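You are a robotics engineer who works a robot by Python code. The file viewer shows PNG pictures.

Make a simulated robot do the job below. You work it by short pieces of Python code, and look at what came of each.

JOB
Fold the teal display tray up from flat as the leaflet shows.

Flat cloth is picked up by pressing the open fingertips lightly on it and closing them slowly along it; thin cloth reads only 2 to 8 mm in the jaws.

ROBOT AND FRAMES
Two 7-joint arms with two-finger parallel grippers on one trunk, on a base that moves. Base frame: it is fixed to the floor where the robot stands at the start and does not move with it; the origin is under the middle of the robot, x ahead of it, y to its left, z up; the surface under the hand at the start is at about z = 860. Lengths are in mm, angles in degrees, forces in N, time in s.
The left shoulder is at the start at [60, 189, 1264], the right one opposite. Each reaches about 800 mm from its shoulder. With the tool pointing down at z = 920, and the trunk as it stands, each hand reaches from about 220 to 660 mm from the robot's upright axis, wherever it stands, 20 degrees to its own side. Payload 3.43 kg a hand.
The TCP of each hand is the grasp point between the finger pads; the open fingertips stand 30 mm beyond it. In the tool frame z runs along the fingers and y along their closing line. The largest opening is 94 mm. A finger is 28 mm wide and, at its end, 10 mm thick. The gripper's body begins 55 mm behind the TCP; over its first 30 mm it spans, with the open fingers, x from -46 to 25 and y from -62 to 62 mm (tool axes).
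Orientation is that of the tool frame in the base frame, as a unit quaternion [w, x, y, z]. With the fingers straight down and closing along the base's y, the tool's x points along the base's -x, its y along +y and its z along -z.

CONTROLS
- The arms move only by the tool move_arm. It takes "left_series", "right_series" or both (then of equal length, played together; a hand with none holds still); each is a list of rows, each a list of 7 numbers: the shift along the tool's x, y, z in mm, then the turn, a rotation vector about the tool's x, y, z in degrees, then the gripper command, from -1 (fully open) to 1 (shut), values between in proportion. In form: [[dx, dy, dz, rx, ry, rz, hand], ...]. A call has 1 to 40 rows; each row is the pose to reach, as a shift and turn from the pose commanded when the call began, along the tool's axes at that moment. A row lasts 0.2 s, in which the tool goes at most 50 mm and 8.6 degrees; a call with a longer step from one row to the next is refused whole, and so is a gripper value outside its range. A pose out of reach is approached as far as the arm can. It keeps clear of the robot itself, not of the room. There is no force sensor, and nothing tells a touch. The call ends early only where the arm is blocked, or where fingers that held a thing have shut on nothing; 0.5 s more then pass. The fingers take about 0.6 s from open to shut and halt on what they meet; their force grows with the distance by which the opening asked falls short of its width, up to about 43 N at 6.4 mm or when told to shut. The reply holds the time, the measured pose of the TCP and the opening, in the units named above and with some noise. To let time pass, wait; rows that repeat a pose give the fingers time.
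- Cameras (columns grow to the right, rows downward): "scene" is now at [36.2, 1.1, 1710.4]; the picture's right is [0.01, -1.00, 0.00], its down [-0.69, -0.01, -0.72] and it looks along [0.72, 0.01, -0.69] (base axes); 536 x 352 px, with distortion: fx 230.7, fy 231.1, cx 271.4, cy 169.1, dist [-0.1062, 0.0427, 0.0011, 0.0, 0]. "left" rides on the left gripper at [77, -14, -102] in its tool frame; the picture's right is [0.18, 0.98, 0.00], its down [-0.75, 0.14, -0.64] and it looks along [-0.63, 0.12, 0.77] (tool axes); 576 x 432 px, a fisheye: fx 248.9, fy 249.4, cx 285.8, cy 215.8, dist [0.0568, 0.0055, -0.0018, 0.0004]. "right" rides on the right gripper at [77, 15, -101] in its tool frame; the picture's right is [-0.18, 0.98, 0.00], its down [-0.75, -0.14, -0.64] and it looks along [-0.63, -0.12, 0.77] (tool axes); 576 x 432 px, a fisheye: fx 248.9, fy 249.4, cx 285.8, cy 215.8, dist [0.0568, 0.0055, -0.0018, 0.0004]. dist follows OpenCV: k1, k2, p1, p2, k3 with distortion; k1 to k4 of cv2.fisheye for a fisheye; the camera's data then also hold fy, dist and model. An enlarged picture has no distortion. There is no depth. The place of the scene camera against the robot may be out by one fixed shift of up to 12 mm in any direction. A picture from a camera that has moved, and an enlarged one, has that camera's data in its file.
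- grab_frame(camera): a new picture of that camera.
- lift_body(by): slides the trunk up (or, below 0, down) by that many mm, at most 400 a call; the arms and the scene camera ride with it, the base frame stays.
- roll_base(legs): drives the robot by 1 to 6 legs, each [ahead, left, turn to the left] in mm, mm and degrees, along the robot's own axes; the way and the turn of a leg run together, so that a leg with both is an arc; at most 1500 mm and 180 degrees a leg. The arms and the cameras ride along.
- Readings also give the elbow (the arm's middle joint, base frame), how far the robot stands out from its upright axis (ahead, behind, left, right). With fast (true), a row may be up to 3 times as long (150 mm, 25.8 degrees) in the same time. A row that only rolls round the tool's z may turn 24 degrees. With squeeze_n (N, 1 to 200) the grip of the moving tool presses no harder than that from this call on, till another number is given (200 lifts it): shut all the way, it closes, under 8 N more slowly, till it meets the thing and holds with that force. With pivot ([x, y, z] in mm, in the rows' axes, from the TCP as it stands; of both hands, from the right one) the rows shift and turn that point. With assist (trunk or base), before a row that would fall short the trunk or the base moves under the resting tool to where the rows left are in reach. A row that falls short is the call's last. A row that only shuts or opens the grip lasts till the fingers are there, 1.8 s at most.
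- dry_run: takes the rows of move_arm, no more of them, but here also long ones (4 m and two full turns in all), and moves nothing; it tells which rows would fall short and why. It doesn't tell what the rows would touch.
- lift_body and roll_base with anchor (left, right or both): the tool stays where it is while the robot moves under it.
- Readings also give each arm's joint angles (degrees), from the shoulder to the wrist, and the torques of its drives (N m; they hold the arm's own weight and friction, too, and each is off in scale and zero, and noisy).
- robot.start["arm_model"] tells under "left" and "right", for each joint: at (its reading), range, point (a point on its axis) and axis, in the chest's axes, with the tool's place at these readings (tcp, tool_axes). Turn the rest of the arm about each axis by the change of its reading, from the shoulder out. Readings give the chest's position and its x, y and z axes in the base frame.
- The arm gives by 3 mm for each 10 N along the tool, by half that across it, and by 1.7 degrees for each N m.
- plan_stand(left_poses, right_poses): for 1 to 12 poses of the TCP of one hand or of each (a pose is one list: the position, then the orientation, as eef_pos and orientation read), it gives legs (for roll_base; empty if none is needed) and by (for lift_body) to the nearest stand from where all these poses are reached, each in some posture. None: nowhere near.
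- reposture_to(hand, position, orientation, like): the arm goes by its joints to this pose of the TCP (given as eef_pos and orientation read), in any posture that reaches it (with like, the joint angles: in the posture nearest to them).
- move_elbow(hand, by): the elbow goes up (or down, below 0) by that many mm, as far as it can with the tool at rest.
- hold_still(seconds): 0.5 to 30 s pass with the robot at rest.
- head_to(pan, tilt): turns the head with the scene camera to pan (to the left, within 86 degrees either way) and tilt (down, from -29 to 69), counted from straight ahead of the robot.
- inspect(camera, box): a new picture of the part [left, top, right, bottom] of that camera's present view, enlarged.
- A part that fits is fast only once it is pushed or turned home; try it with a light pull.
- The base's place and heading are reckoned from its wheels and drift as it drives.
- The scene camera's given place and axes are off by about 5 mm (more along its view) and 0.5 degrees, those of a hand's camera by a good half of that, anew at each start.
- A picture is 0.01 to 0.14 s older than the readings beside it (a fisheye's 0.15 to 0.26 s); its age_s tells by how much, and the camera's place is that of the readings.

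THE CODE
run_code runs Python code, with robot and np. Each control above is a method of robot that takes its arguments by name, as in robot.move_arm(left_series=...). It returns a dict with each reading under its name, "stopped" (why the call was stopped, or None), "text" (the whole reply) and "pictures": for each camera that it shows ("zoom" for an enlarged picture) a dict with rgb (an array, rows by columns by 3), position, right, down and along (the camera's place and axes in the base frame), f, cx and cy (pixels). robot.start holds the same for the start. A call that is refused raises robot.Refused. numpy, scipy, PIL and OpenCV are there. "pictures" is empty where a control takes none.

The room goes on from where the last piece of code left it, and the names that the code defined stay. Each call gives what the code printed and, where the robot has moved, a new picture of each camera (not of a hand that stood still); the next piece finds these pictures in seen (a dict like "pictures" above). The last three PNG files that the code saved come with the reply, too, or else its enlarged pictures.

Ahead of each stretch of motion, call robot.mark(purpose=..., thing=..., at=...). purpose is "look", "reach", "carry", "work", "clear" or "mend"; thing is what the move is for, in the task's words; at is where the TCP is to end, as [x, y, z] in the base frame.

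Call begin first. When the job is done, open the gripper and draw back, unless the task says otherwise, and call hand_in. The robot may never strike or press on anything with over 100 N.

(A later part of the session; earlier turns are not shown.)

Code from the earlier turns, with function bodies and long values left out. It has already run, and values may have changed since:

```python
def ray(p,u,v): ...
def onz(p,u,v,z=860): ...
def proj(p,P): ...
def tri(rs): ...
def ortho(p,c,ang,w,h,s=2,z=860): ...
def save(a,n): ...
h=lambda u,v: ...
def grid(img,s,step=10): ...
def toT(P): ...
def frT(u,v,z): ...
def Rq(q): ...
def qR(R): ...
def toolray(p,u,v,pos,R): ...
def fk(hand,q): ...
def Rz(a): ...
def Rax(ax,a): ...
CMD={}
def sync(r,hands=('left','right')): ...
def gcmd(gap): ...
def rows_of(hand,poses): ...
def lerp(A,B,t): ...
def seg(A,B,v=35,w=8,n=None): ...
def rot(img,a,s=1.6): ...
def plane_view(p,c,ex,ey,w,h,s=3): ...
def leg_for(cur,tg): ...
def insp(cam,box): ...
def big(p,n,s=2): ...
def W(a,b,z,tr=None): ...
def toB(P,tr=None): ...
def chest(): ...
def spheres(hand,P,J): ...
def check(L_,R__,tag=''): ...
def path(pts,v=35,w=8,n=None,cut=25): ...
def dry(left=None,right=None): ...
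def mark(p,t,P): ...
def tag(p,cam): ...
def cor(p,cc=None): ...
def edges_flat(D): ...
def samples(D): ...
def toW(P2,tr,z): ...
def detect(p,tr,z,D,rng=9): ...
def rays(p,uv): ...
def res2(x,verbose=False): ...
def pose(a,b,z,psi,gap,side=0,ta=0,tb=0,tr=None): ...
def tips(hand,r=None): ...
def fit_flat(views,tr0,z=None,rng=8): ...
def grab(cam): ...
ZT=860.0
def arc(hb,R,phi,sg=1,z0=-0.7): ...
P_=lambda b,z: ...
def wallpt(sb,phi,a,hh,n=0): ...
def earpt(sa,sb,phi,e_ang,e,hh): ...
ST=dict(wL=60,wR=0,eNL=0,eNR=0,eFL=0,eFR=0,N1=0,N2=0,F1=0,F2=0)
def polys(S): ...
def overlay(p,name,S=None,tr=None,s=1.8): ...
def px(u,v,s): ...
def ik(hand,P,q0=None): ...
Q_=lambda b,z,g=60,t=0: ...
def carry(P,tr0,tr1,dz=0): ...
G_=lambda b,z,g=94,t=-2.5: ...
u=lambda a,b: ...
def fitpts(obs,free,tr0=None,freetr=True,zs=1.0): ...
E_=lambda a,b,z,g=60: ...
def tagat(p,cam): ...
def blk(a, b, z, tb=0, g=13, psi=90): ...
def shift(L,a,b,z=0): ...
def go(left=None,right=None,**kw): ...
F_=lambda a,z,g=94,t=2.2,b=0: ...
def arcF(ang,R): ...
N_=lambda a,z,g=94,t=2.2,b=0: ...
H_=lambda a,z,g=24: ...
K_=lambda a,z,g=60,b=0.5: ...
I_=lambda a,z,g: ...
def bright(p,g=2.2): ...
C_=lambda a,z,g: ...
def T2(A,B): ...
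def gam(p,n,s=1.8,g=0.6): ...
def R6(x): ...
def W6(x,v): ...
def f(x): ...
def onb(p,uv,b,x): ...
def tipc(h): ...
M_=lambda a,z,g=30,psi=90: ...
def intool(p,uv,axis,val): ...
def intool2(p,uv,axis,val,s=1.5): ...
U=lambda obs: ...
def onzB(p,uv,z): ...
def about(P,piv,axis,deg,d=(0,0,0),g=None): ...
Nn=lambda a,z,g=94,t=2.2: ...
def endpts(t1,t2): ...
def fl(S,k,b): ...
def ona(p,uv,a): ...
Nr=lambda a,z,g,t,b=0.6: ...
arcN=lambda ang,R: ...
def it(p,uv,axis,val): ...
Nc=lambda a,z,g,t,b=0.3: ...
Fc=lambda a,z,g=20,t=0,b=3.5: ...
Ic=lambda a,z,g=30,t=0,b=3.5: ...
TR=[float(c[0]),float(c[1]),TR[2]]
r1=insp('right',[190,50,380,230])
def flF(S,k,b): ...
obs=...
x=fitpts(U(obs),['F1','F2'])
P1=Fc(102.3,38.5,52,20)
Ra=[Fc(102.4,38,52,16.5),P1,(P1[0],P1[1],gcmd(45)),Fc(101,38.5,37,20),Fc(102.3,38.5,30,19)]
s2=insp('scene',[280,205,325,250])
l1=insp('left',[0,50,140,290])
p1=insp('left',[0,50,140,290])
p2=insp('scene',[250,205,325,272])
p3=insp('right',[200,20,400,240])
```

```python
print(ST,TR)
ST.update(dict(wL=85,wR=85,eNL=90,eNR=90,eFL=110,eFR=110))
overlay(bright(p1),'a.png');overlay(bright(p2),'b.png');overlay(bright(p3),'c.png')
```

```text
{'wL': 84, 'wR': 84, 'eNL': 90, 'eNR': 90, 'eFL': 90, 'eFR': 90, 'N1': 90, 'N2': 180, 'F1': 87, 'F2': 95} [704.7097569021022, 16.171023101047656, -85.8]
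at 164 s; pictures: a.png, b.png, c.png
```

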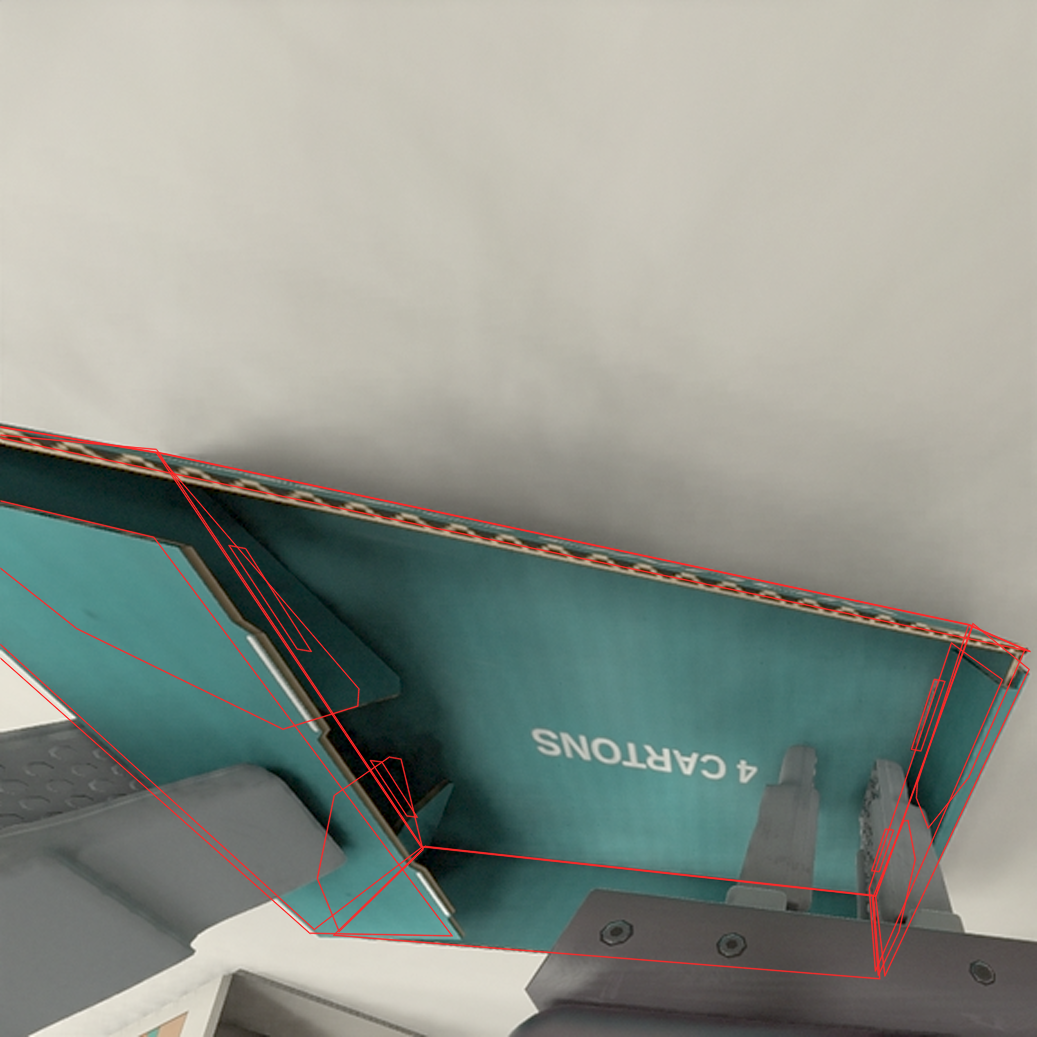

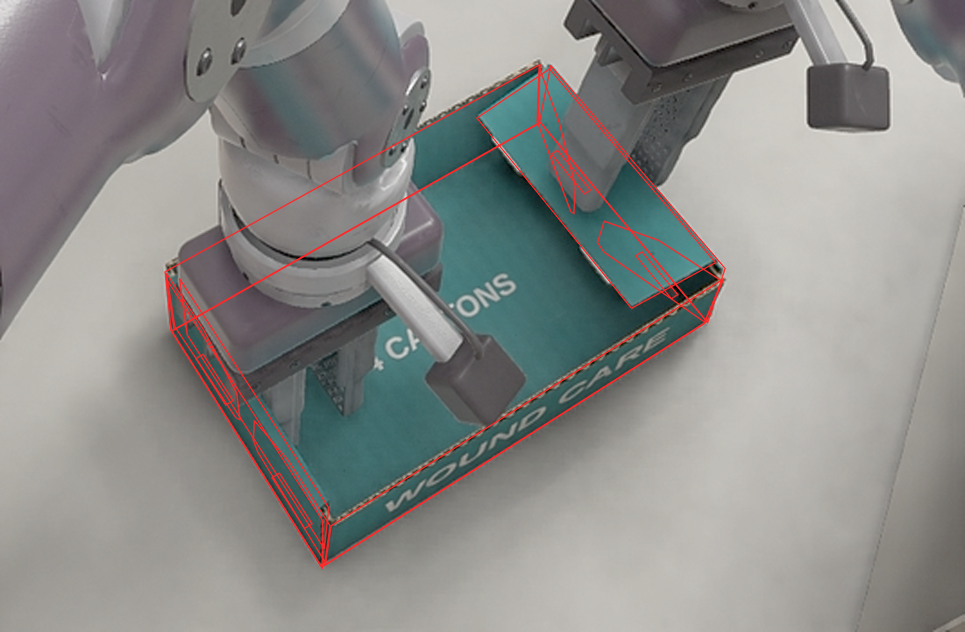

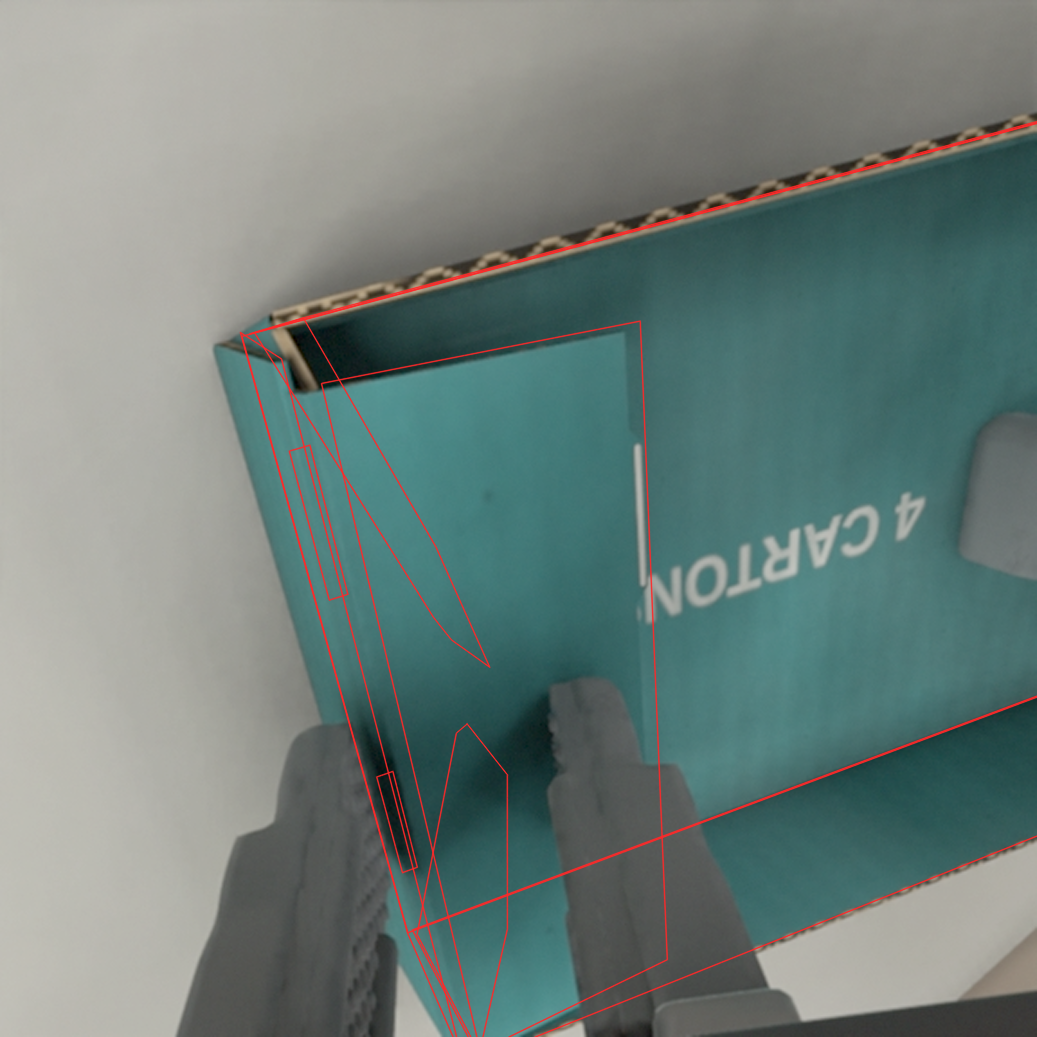

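```python
P=Ic(77.0,47.0,30,17)
mark('work','far inner wall of the tray',P)
r=go(right=path([CMD['right'],P],n=2))
print(tips('right'))
p2=insp('scene',[280,205,325,250]); gam(p2,'b.png')
p3=insp('right',[200,20,400,240]); gam(p3,'c.png')
p1=insp('left',[0,50,140,290]); gam(p1,'a.png')
```

```text
left [699.2, 84.8, 891.5] err [-0.8 -5.4 11.5] [-1.  -0.4 -0.1] gap 21.1 q [-25.1, 62.7, 17.4, 77.2, -2.3, 23.8, 60.0] tau [0.72, -1.49, 1.51, 1.85, -0.36, -0.08, 0.14]
right [712.3, -84.0, 932.2] err [-3.2 -0.6  0.9] [ 0.2 -0.  -0.1] gap 29.8 q [-0.5, 71.1, 12.3, 53.7, 17.9, 53.6, -44.3] tau [0.43, -15.43, -7.58, -4.49, 0.21, 0.33, 0.02]
t 164.5 chest [296.8, 296.2, 1266.5]
[array([77.4,  0.3, 47.9]), array([105.8,   0.2,  39.1])]
at 165 s; pictures: scene, b.png, c.png, a.png
```

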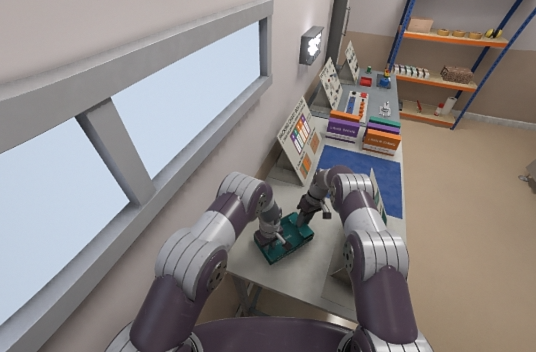

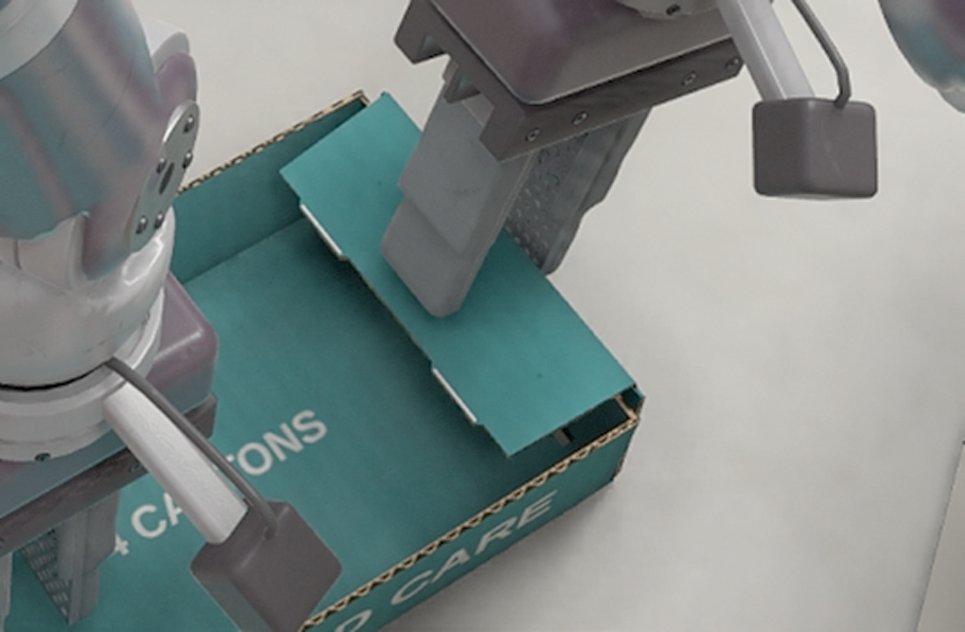

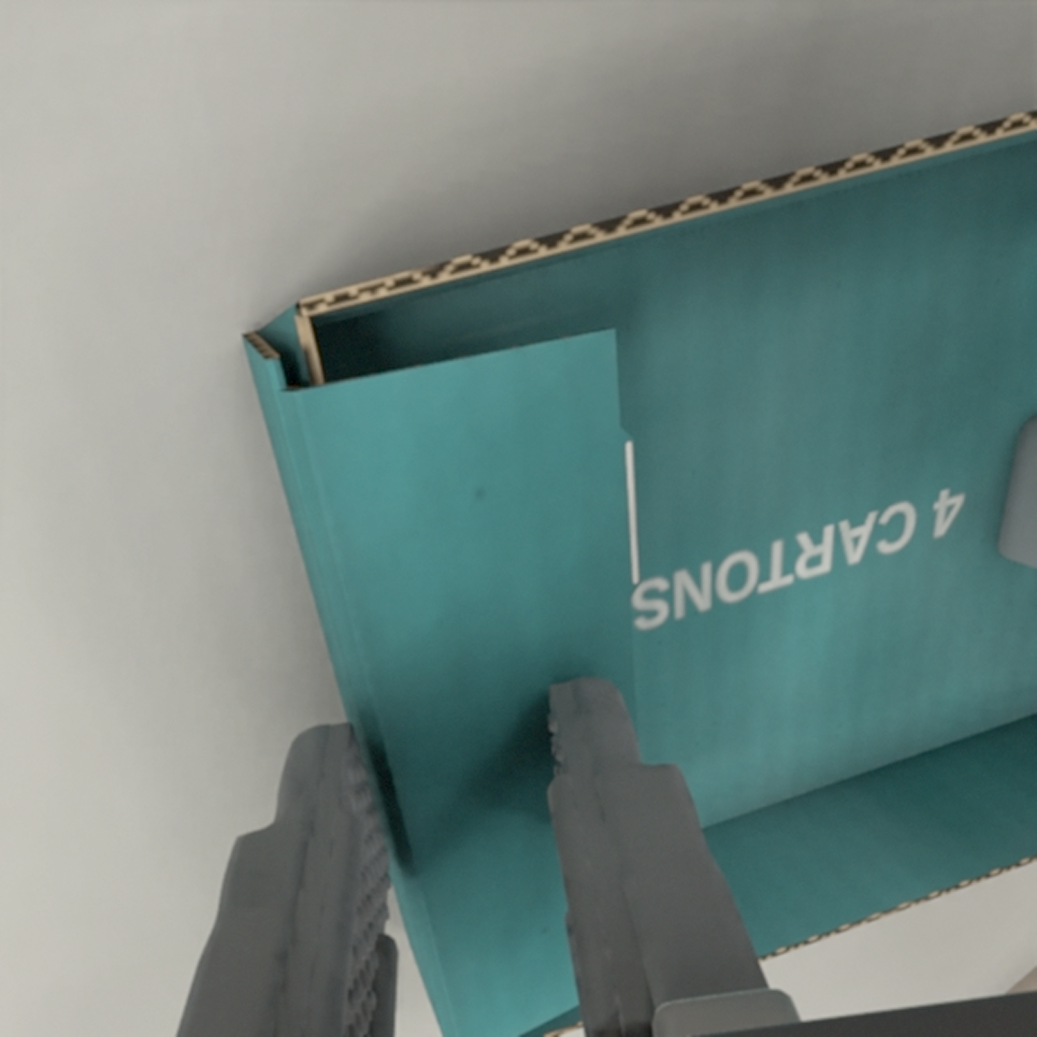

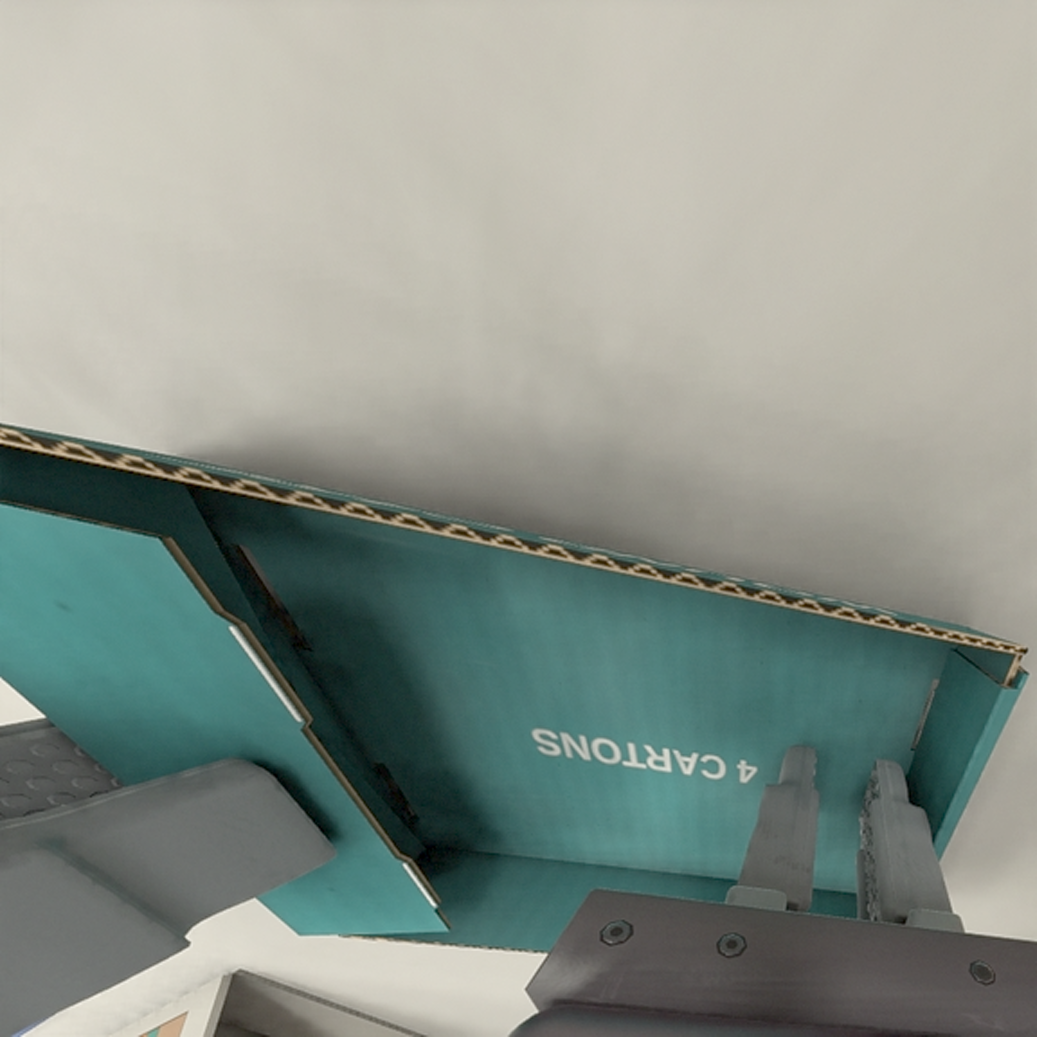

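```python
S_=[Ic(77,43.5,29.5,14.5),Ic(77,40,29,12),Ic(78.5,36.5,27,8.5),Ic(80.5,33.5,25,5),Ic(83,31,22.5,3),Ic(85.5,28.5,20,1),Ic(88,27,17.5,0),Ic(90.5,26,15,0),Ic(93,25.5,14,-0.5),Ic(96,25,14,-1),Ic(99,24.5,14,-1.2)]
mark('work','far inner wall of the tray',S_[-1])
r=go(right=S_)
print(tips('right'))
p2=insp('scene',[280,205,325,250]); gam(p2,'b.png')
p3=insp('right',[240,55,360,215]); gam(p3,'c.png')
p1=insp('left',[0,50,140,290]); gam(p1,'a.png')
```

```text
left [699.2, 84.8, 891.5] err [-0.8 -5.4 11.5] [-1.  -0.4 -0.1] gap 21.1 q [-25.1, 62.7, 17.4, 77.2, -2.3, 23.8, 60.0] tau [1.61, -0.83, 1.83, 1.84, -0.32, 0.37, -0.02]
right [712.9, -89.2, 913.7] err [-3.  -0.5 -0.9] [0.2 0.1 0.2] gap 14.4 q [-6.3, 65.1, 17.9, 61.3, -1.6, 35.1, -25.4] tau [2.4, -15.9, -8.58, -5.44, -0.71, -0.16, 0.04]
t 167.1 chest [297.4, 297.5, 1267.2]
[array([99. ,  0.4, 23.6]), array([113.4,   0.5,  23.8])]
at 167 s; pictures: scene, right, b.png, c.png, a.png
```

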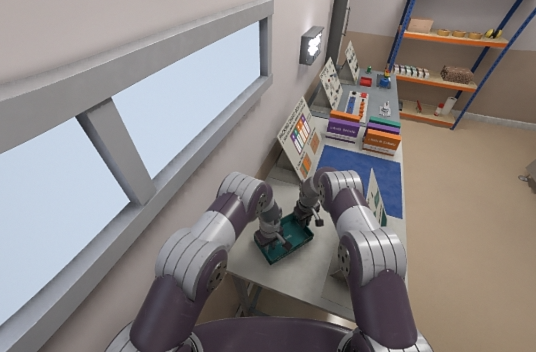

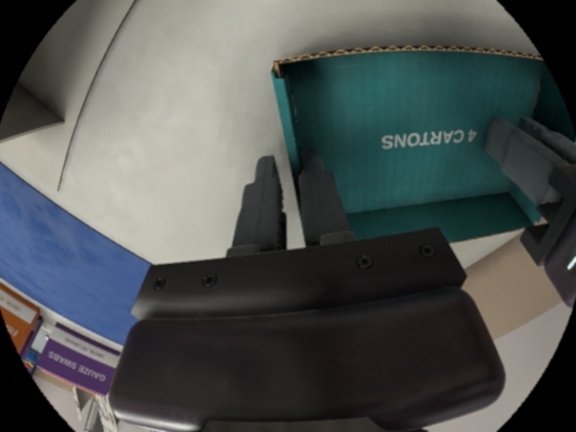

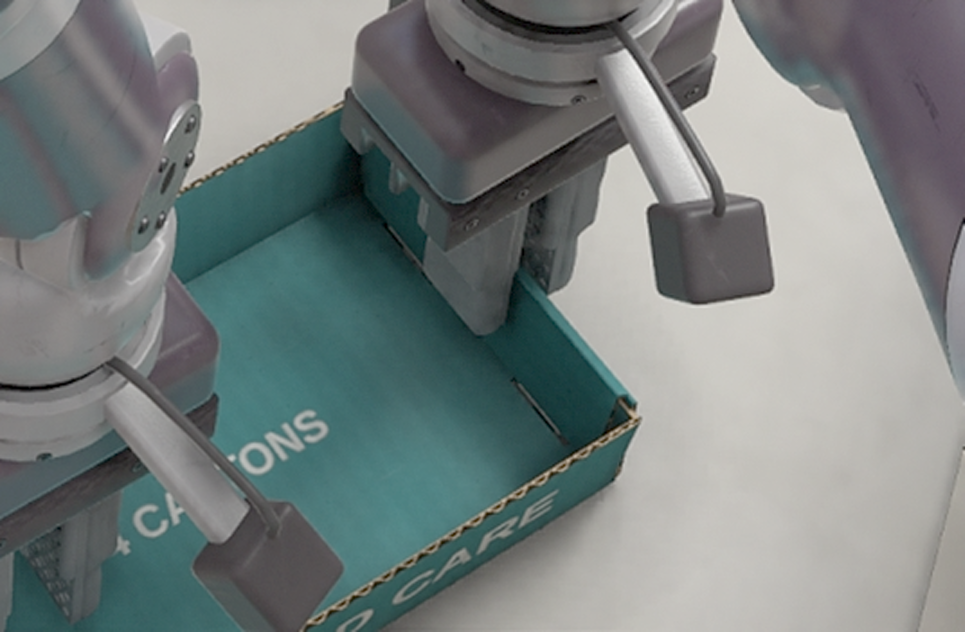

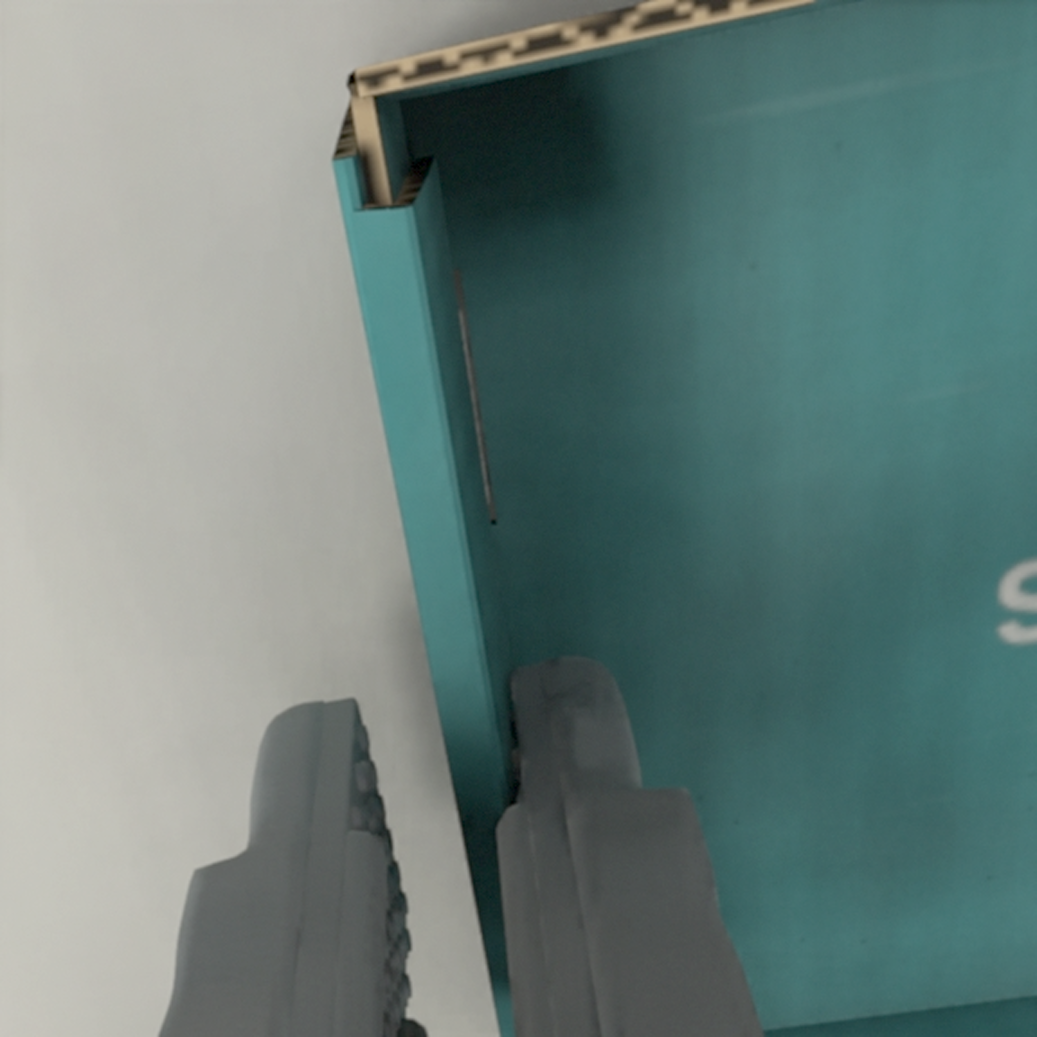

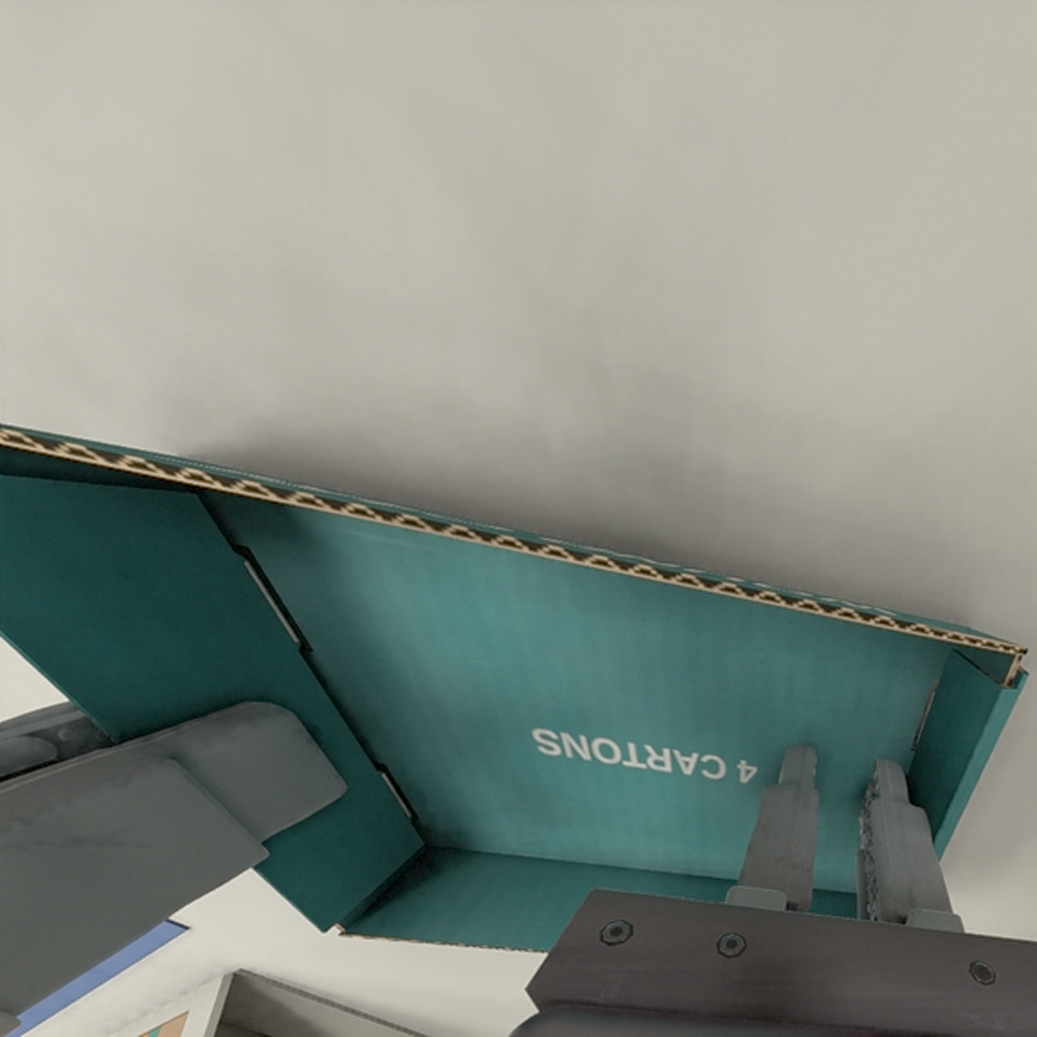

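```python
t0_=insp('left',[30,80,100,150]); gam(t0_,'a.png',g=0.5)
r0_=insp('right',[265,55,315,105]); gam(r0_,'b.png',g=0.5)
f0_=insp('right',[265,135,335,205]); gam(f0_,'c.png',g=0.5)
```

```text
at 167 s; pictures: a.png, b.png, c.png
```

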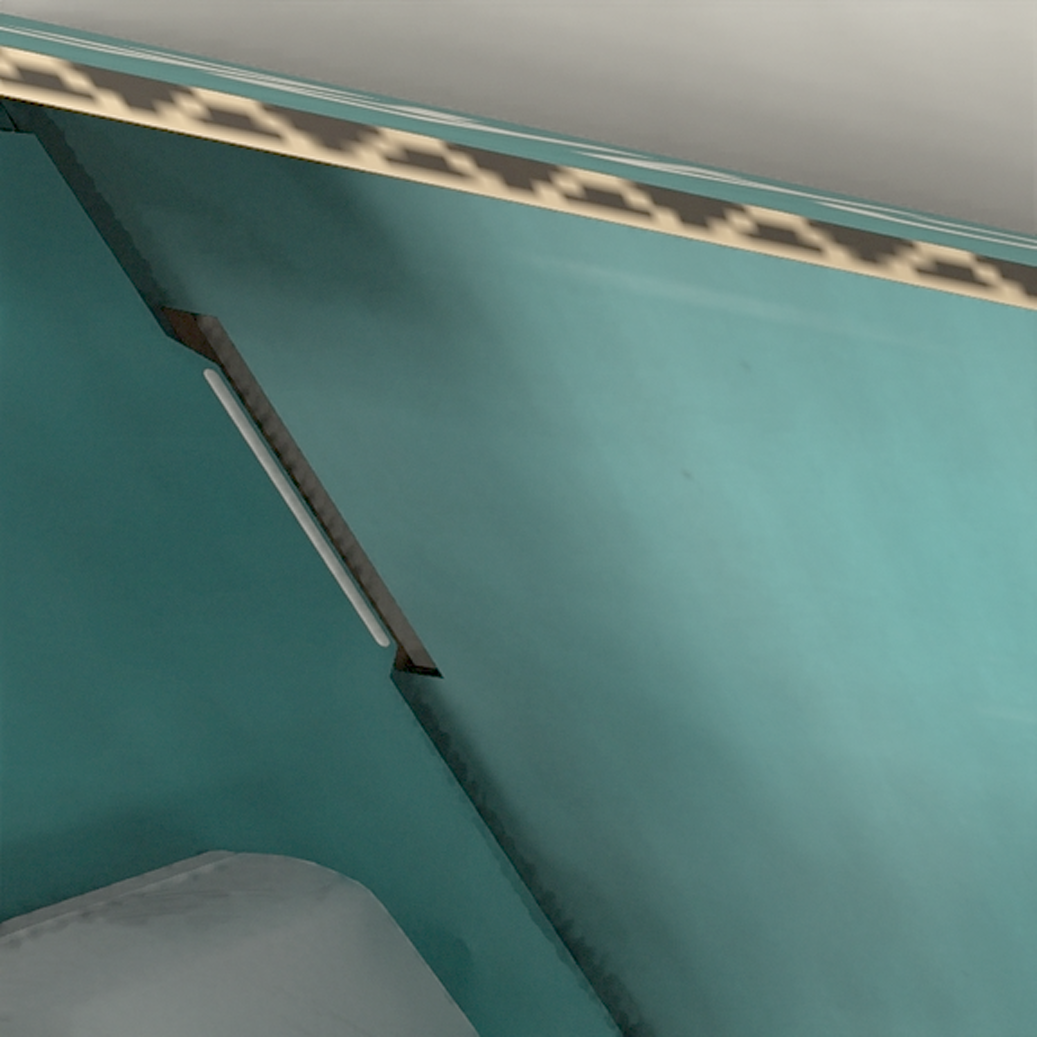

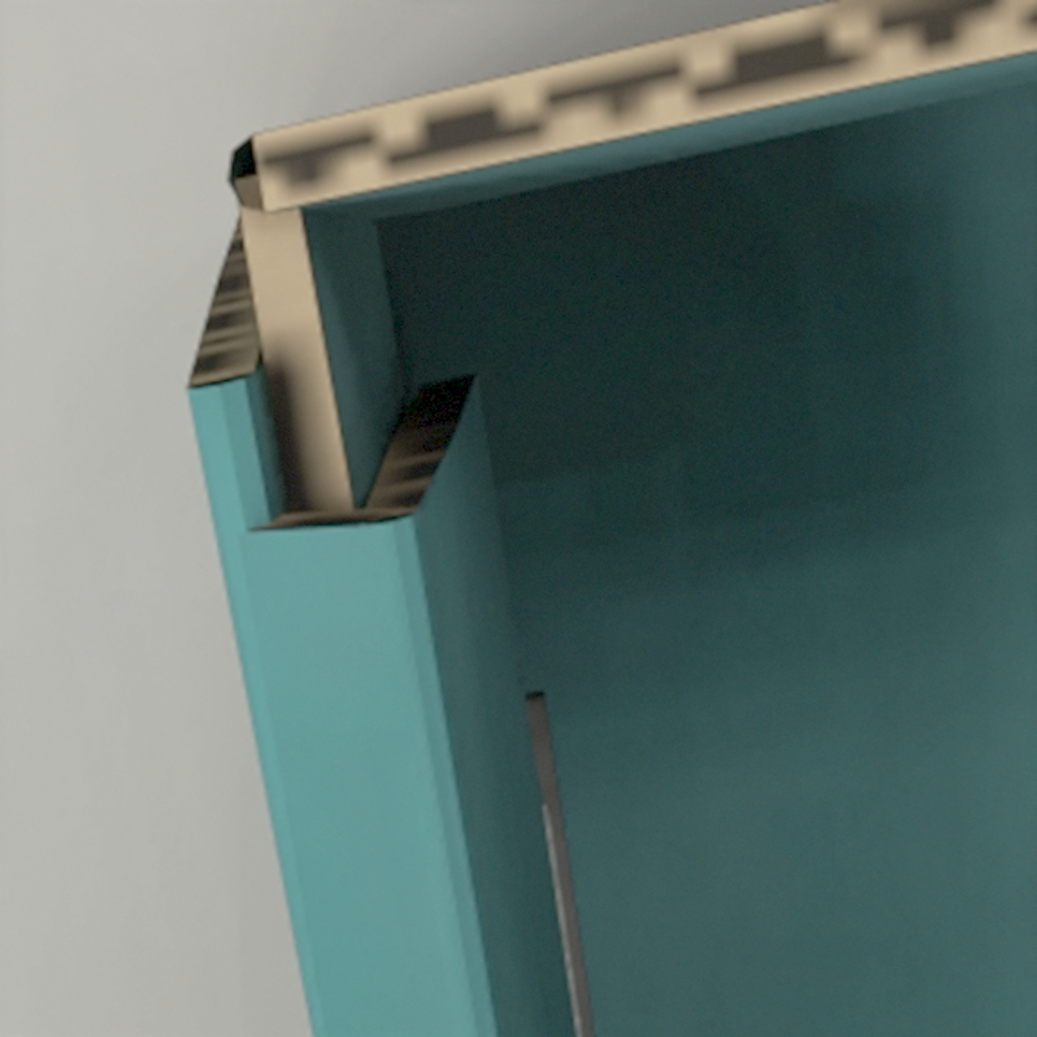

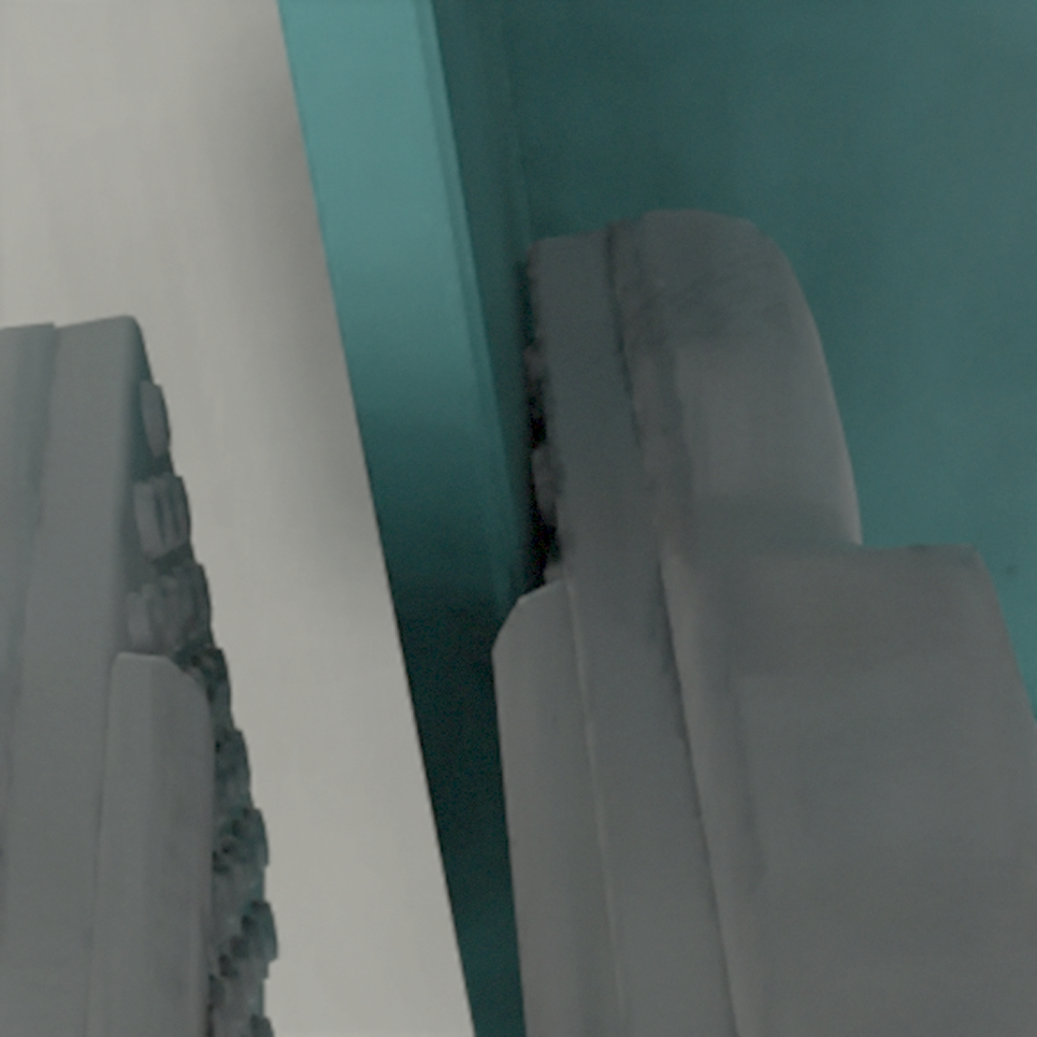

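```python
S_=[Ic(99.7,21.5,14,-1.2),Ic(100,18,14,-1.2),Ic(100,14.5,14,-1.2),Ic(100,11,14,-1.2)]
mark('work','far inner wall of the tray',Ic(99,19,14,-1.2))
r=go(right=S_)
print(tips('right'))
f1_=insp('right',[240,55,360,215]); gam(f1_,'c.png',g=0.5)
r1_=insp('right',[265,55,315,105]); gam(r1_,'b.png',g=0.5)
t1_=insp('left',[30,80,100,150]); gam(t1_,'a.png',g=0.5)
```

```text
left [699.2, 84.8, 891.6] err [-0.8 -5.4 11.6] [-1.1 -0.4 -0.2] gap 21.1 q [-25.1, 63.2, 17.2, 76.7, -2.2, 24.0, 59.9] tau [0.39, -0.16, 3.44, 3.14, -0.21, 1.95, 0.05]
right [713.8, -87.0, 911.2] err [-2.2  2.7 10.1] [ 0.1 -0.1  0.3] gap 15.0 q [-6.3, 66.5, 17.5, 60.1, -1.5, 35.5, -25.6] tau [1.91, -8.48, -4.57, -3.96, -0.41, -1.44, 0.0]
t 168.3 chest [294.7, 298.5, 1267.0]
[array([96.7,  1.5, 21.1]), array([111.7,   1.6,  21.4])]
at 170 s; pictures: scene, right, c.png, b.png, a.png
```

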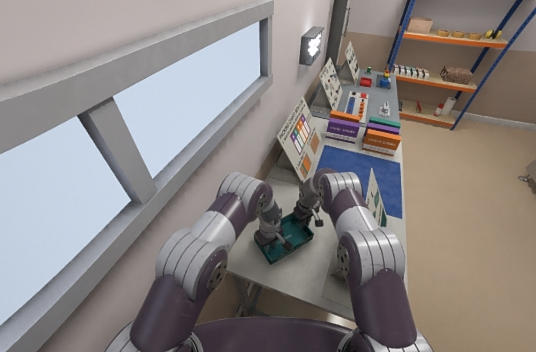

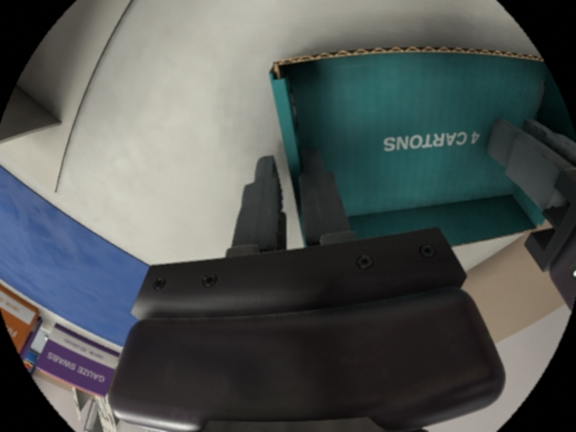

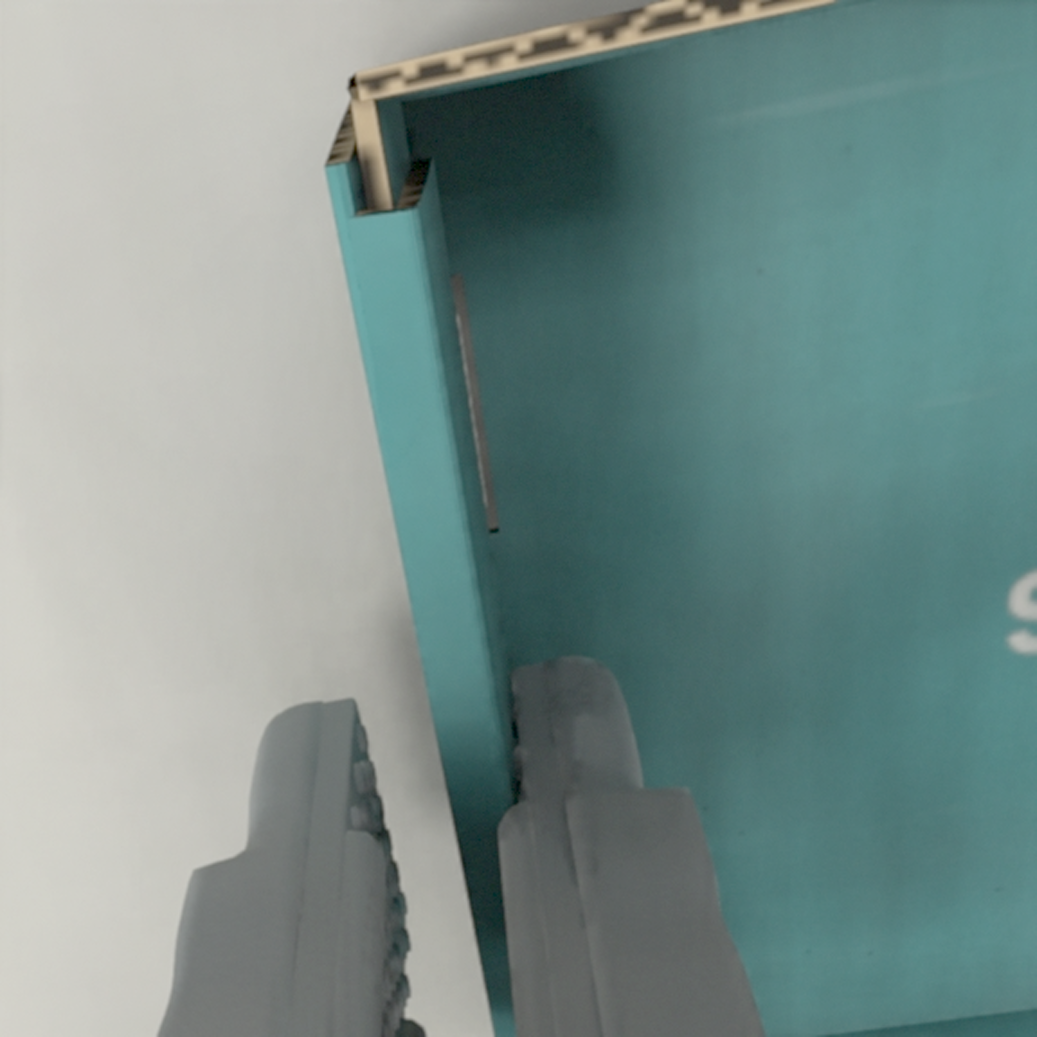

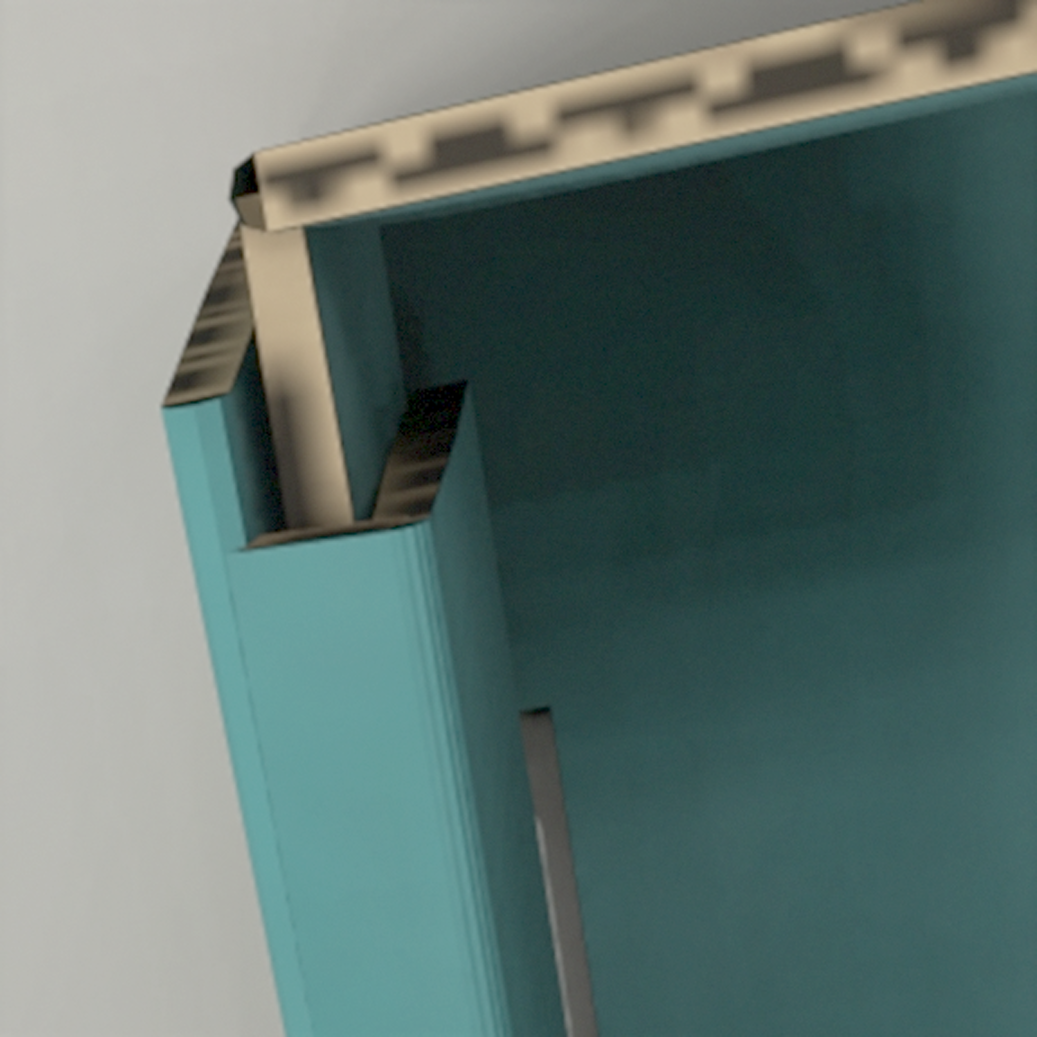

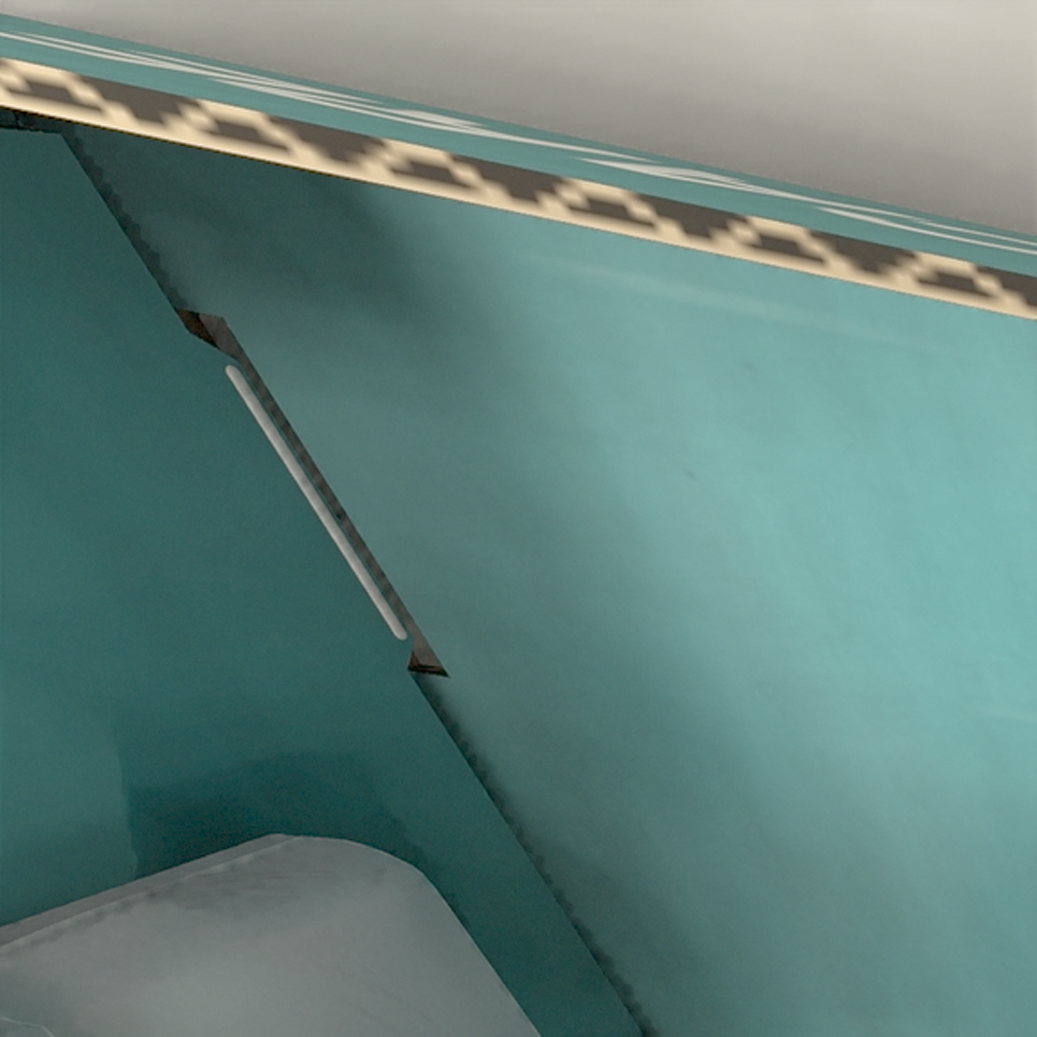

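```python
def rayB(p,uv):
    o,d=ray(cor(p),*u(*uv));o2=np.array(toB(o),float);
    Rm=Rz(TR[2]).T
    return Rm@(o-np.array([TR[0],TR[1],ZT])),Rm@d
def atz(p,uv,z):
    o,d=rayB(p,uv);return o+d*(z-o[2])/d[2]
def ata(p,uv,a):
    o,d=rayB(p,uv);return o+d*(a-o[0])/d[0]
np.set_printoptions(precision=2,suppress=True)
for p,sl,bead,sh in [(t0_,[(217,317),(441,677)],[(208,373),(385,642)],[(166,333),(391,677)]),(t1_,[(222,317),(448,675)],[(231,370),(402,635)],[(189,331),(408,669)])]:
    s=[atz(p,x,2.0) for x in sl];print('slot',s);a0=np.mean([x[0] for x in s])
    print('bead',[ata(p,x,a0+1.4) for x in bead]);print('shoulder',[ata(p,x,a0+1.6) for x in sh])
for p,pts in [(r0_,[(544,692),(526,694)]),(r1_,[(550,708),(521,712)])]:
    print([atz(p,x,2.0) for x in pts],rayB(p,pts[0]))
```

```text
slot [array([ 91.94, -44.19,   2.  ]), array([ 92.25, -18.84,   2.  ])]
bead [array([ 93.49, -40.57,   3.46]), array([ 93.49, -21.74,   3.31])]
shoulder [array([ 93.69, -43.05,   4.26]), array([ 93.69, -19.19,   4.31])]
slot [array([ 90.56, -45.88,   2.  ]), array([ 90.56, -20.89,   2.  ])]
bead [array([ 91.96, -42.39,   2.33]), array([ 91.96, -23.87,   2.24])]
shoulder [array([ 92.16, -44.82,   3.21]), array([ 92.16, -21.39,   3.19])]
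[array([ 95.63, -44.12,   2.  ]), array([ 96.26, -44.17,   2.  ])] (array([ 91.87, -73.92, 154.62]), array([ 0.02,  0.19, -0.98]))
[array([ 96.17, -44.6 ,   2.  ]), array([ 97.16, -44.65,   2.  ])] (array([ 92.58, -73.77, 149.22]), array([ 0.02,  0.19, -0.98]))
at 170 s; pictures: none, as the robot has not moved
```

```python
S_=[Ic(100.3,8,14,-1.2),Ic(100.6,5,14,-1.2),Ic(100.8,2,14,-1.2)]
mark('work','far inner wall of the tray',Ic(97,18,14,-1.2))
r=go(right=S_)
print(tips('right'))
f2_=insp('right',[240,55,360,215]); gam(f2_,'c.png',g=0.5)
r2_=insp('right',[265,55,315,105]); gam(r2_,'b.png',g=0.5)
t2_=insp('left',[30,80,100,150]); gam(t2_,'a.png',g=0.5)
```

```text
left [699.2, 84.8, 891.5] err [-0.77 -5.42 11.51] [-1.11 -0.47 -0.08] gap 21.1 q [-25.2, 62.8, 17.4, 77.1, -2.3, 23.7, 60.1] tau [2.45, -0.78, 2.47, 2.44, -0.41, 1.33, -0.03]
right [714.7, -85.6, 894.6] err [-1.35  4.86  2.46] [-0.07  0.16  0.16] gap 15.4 q [-6.5, 68.7, 17.5, 58.6, -1.9, 34.8, -24.9] tau [5.23, -13.55, -7.32, -5.03, -1.29, -0.7, -0.02]
t 171.2 chest [293.8, 298.2, 1267.5]
[array([95.19,  2.41,  4.44]), array([110.59,   2.45,   4.78])]
at 171 s; pictures: scene, right, c.png, b.png, a.png
```

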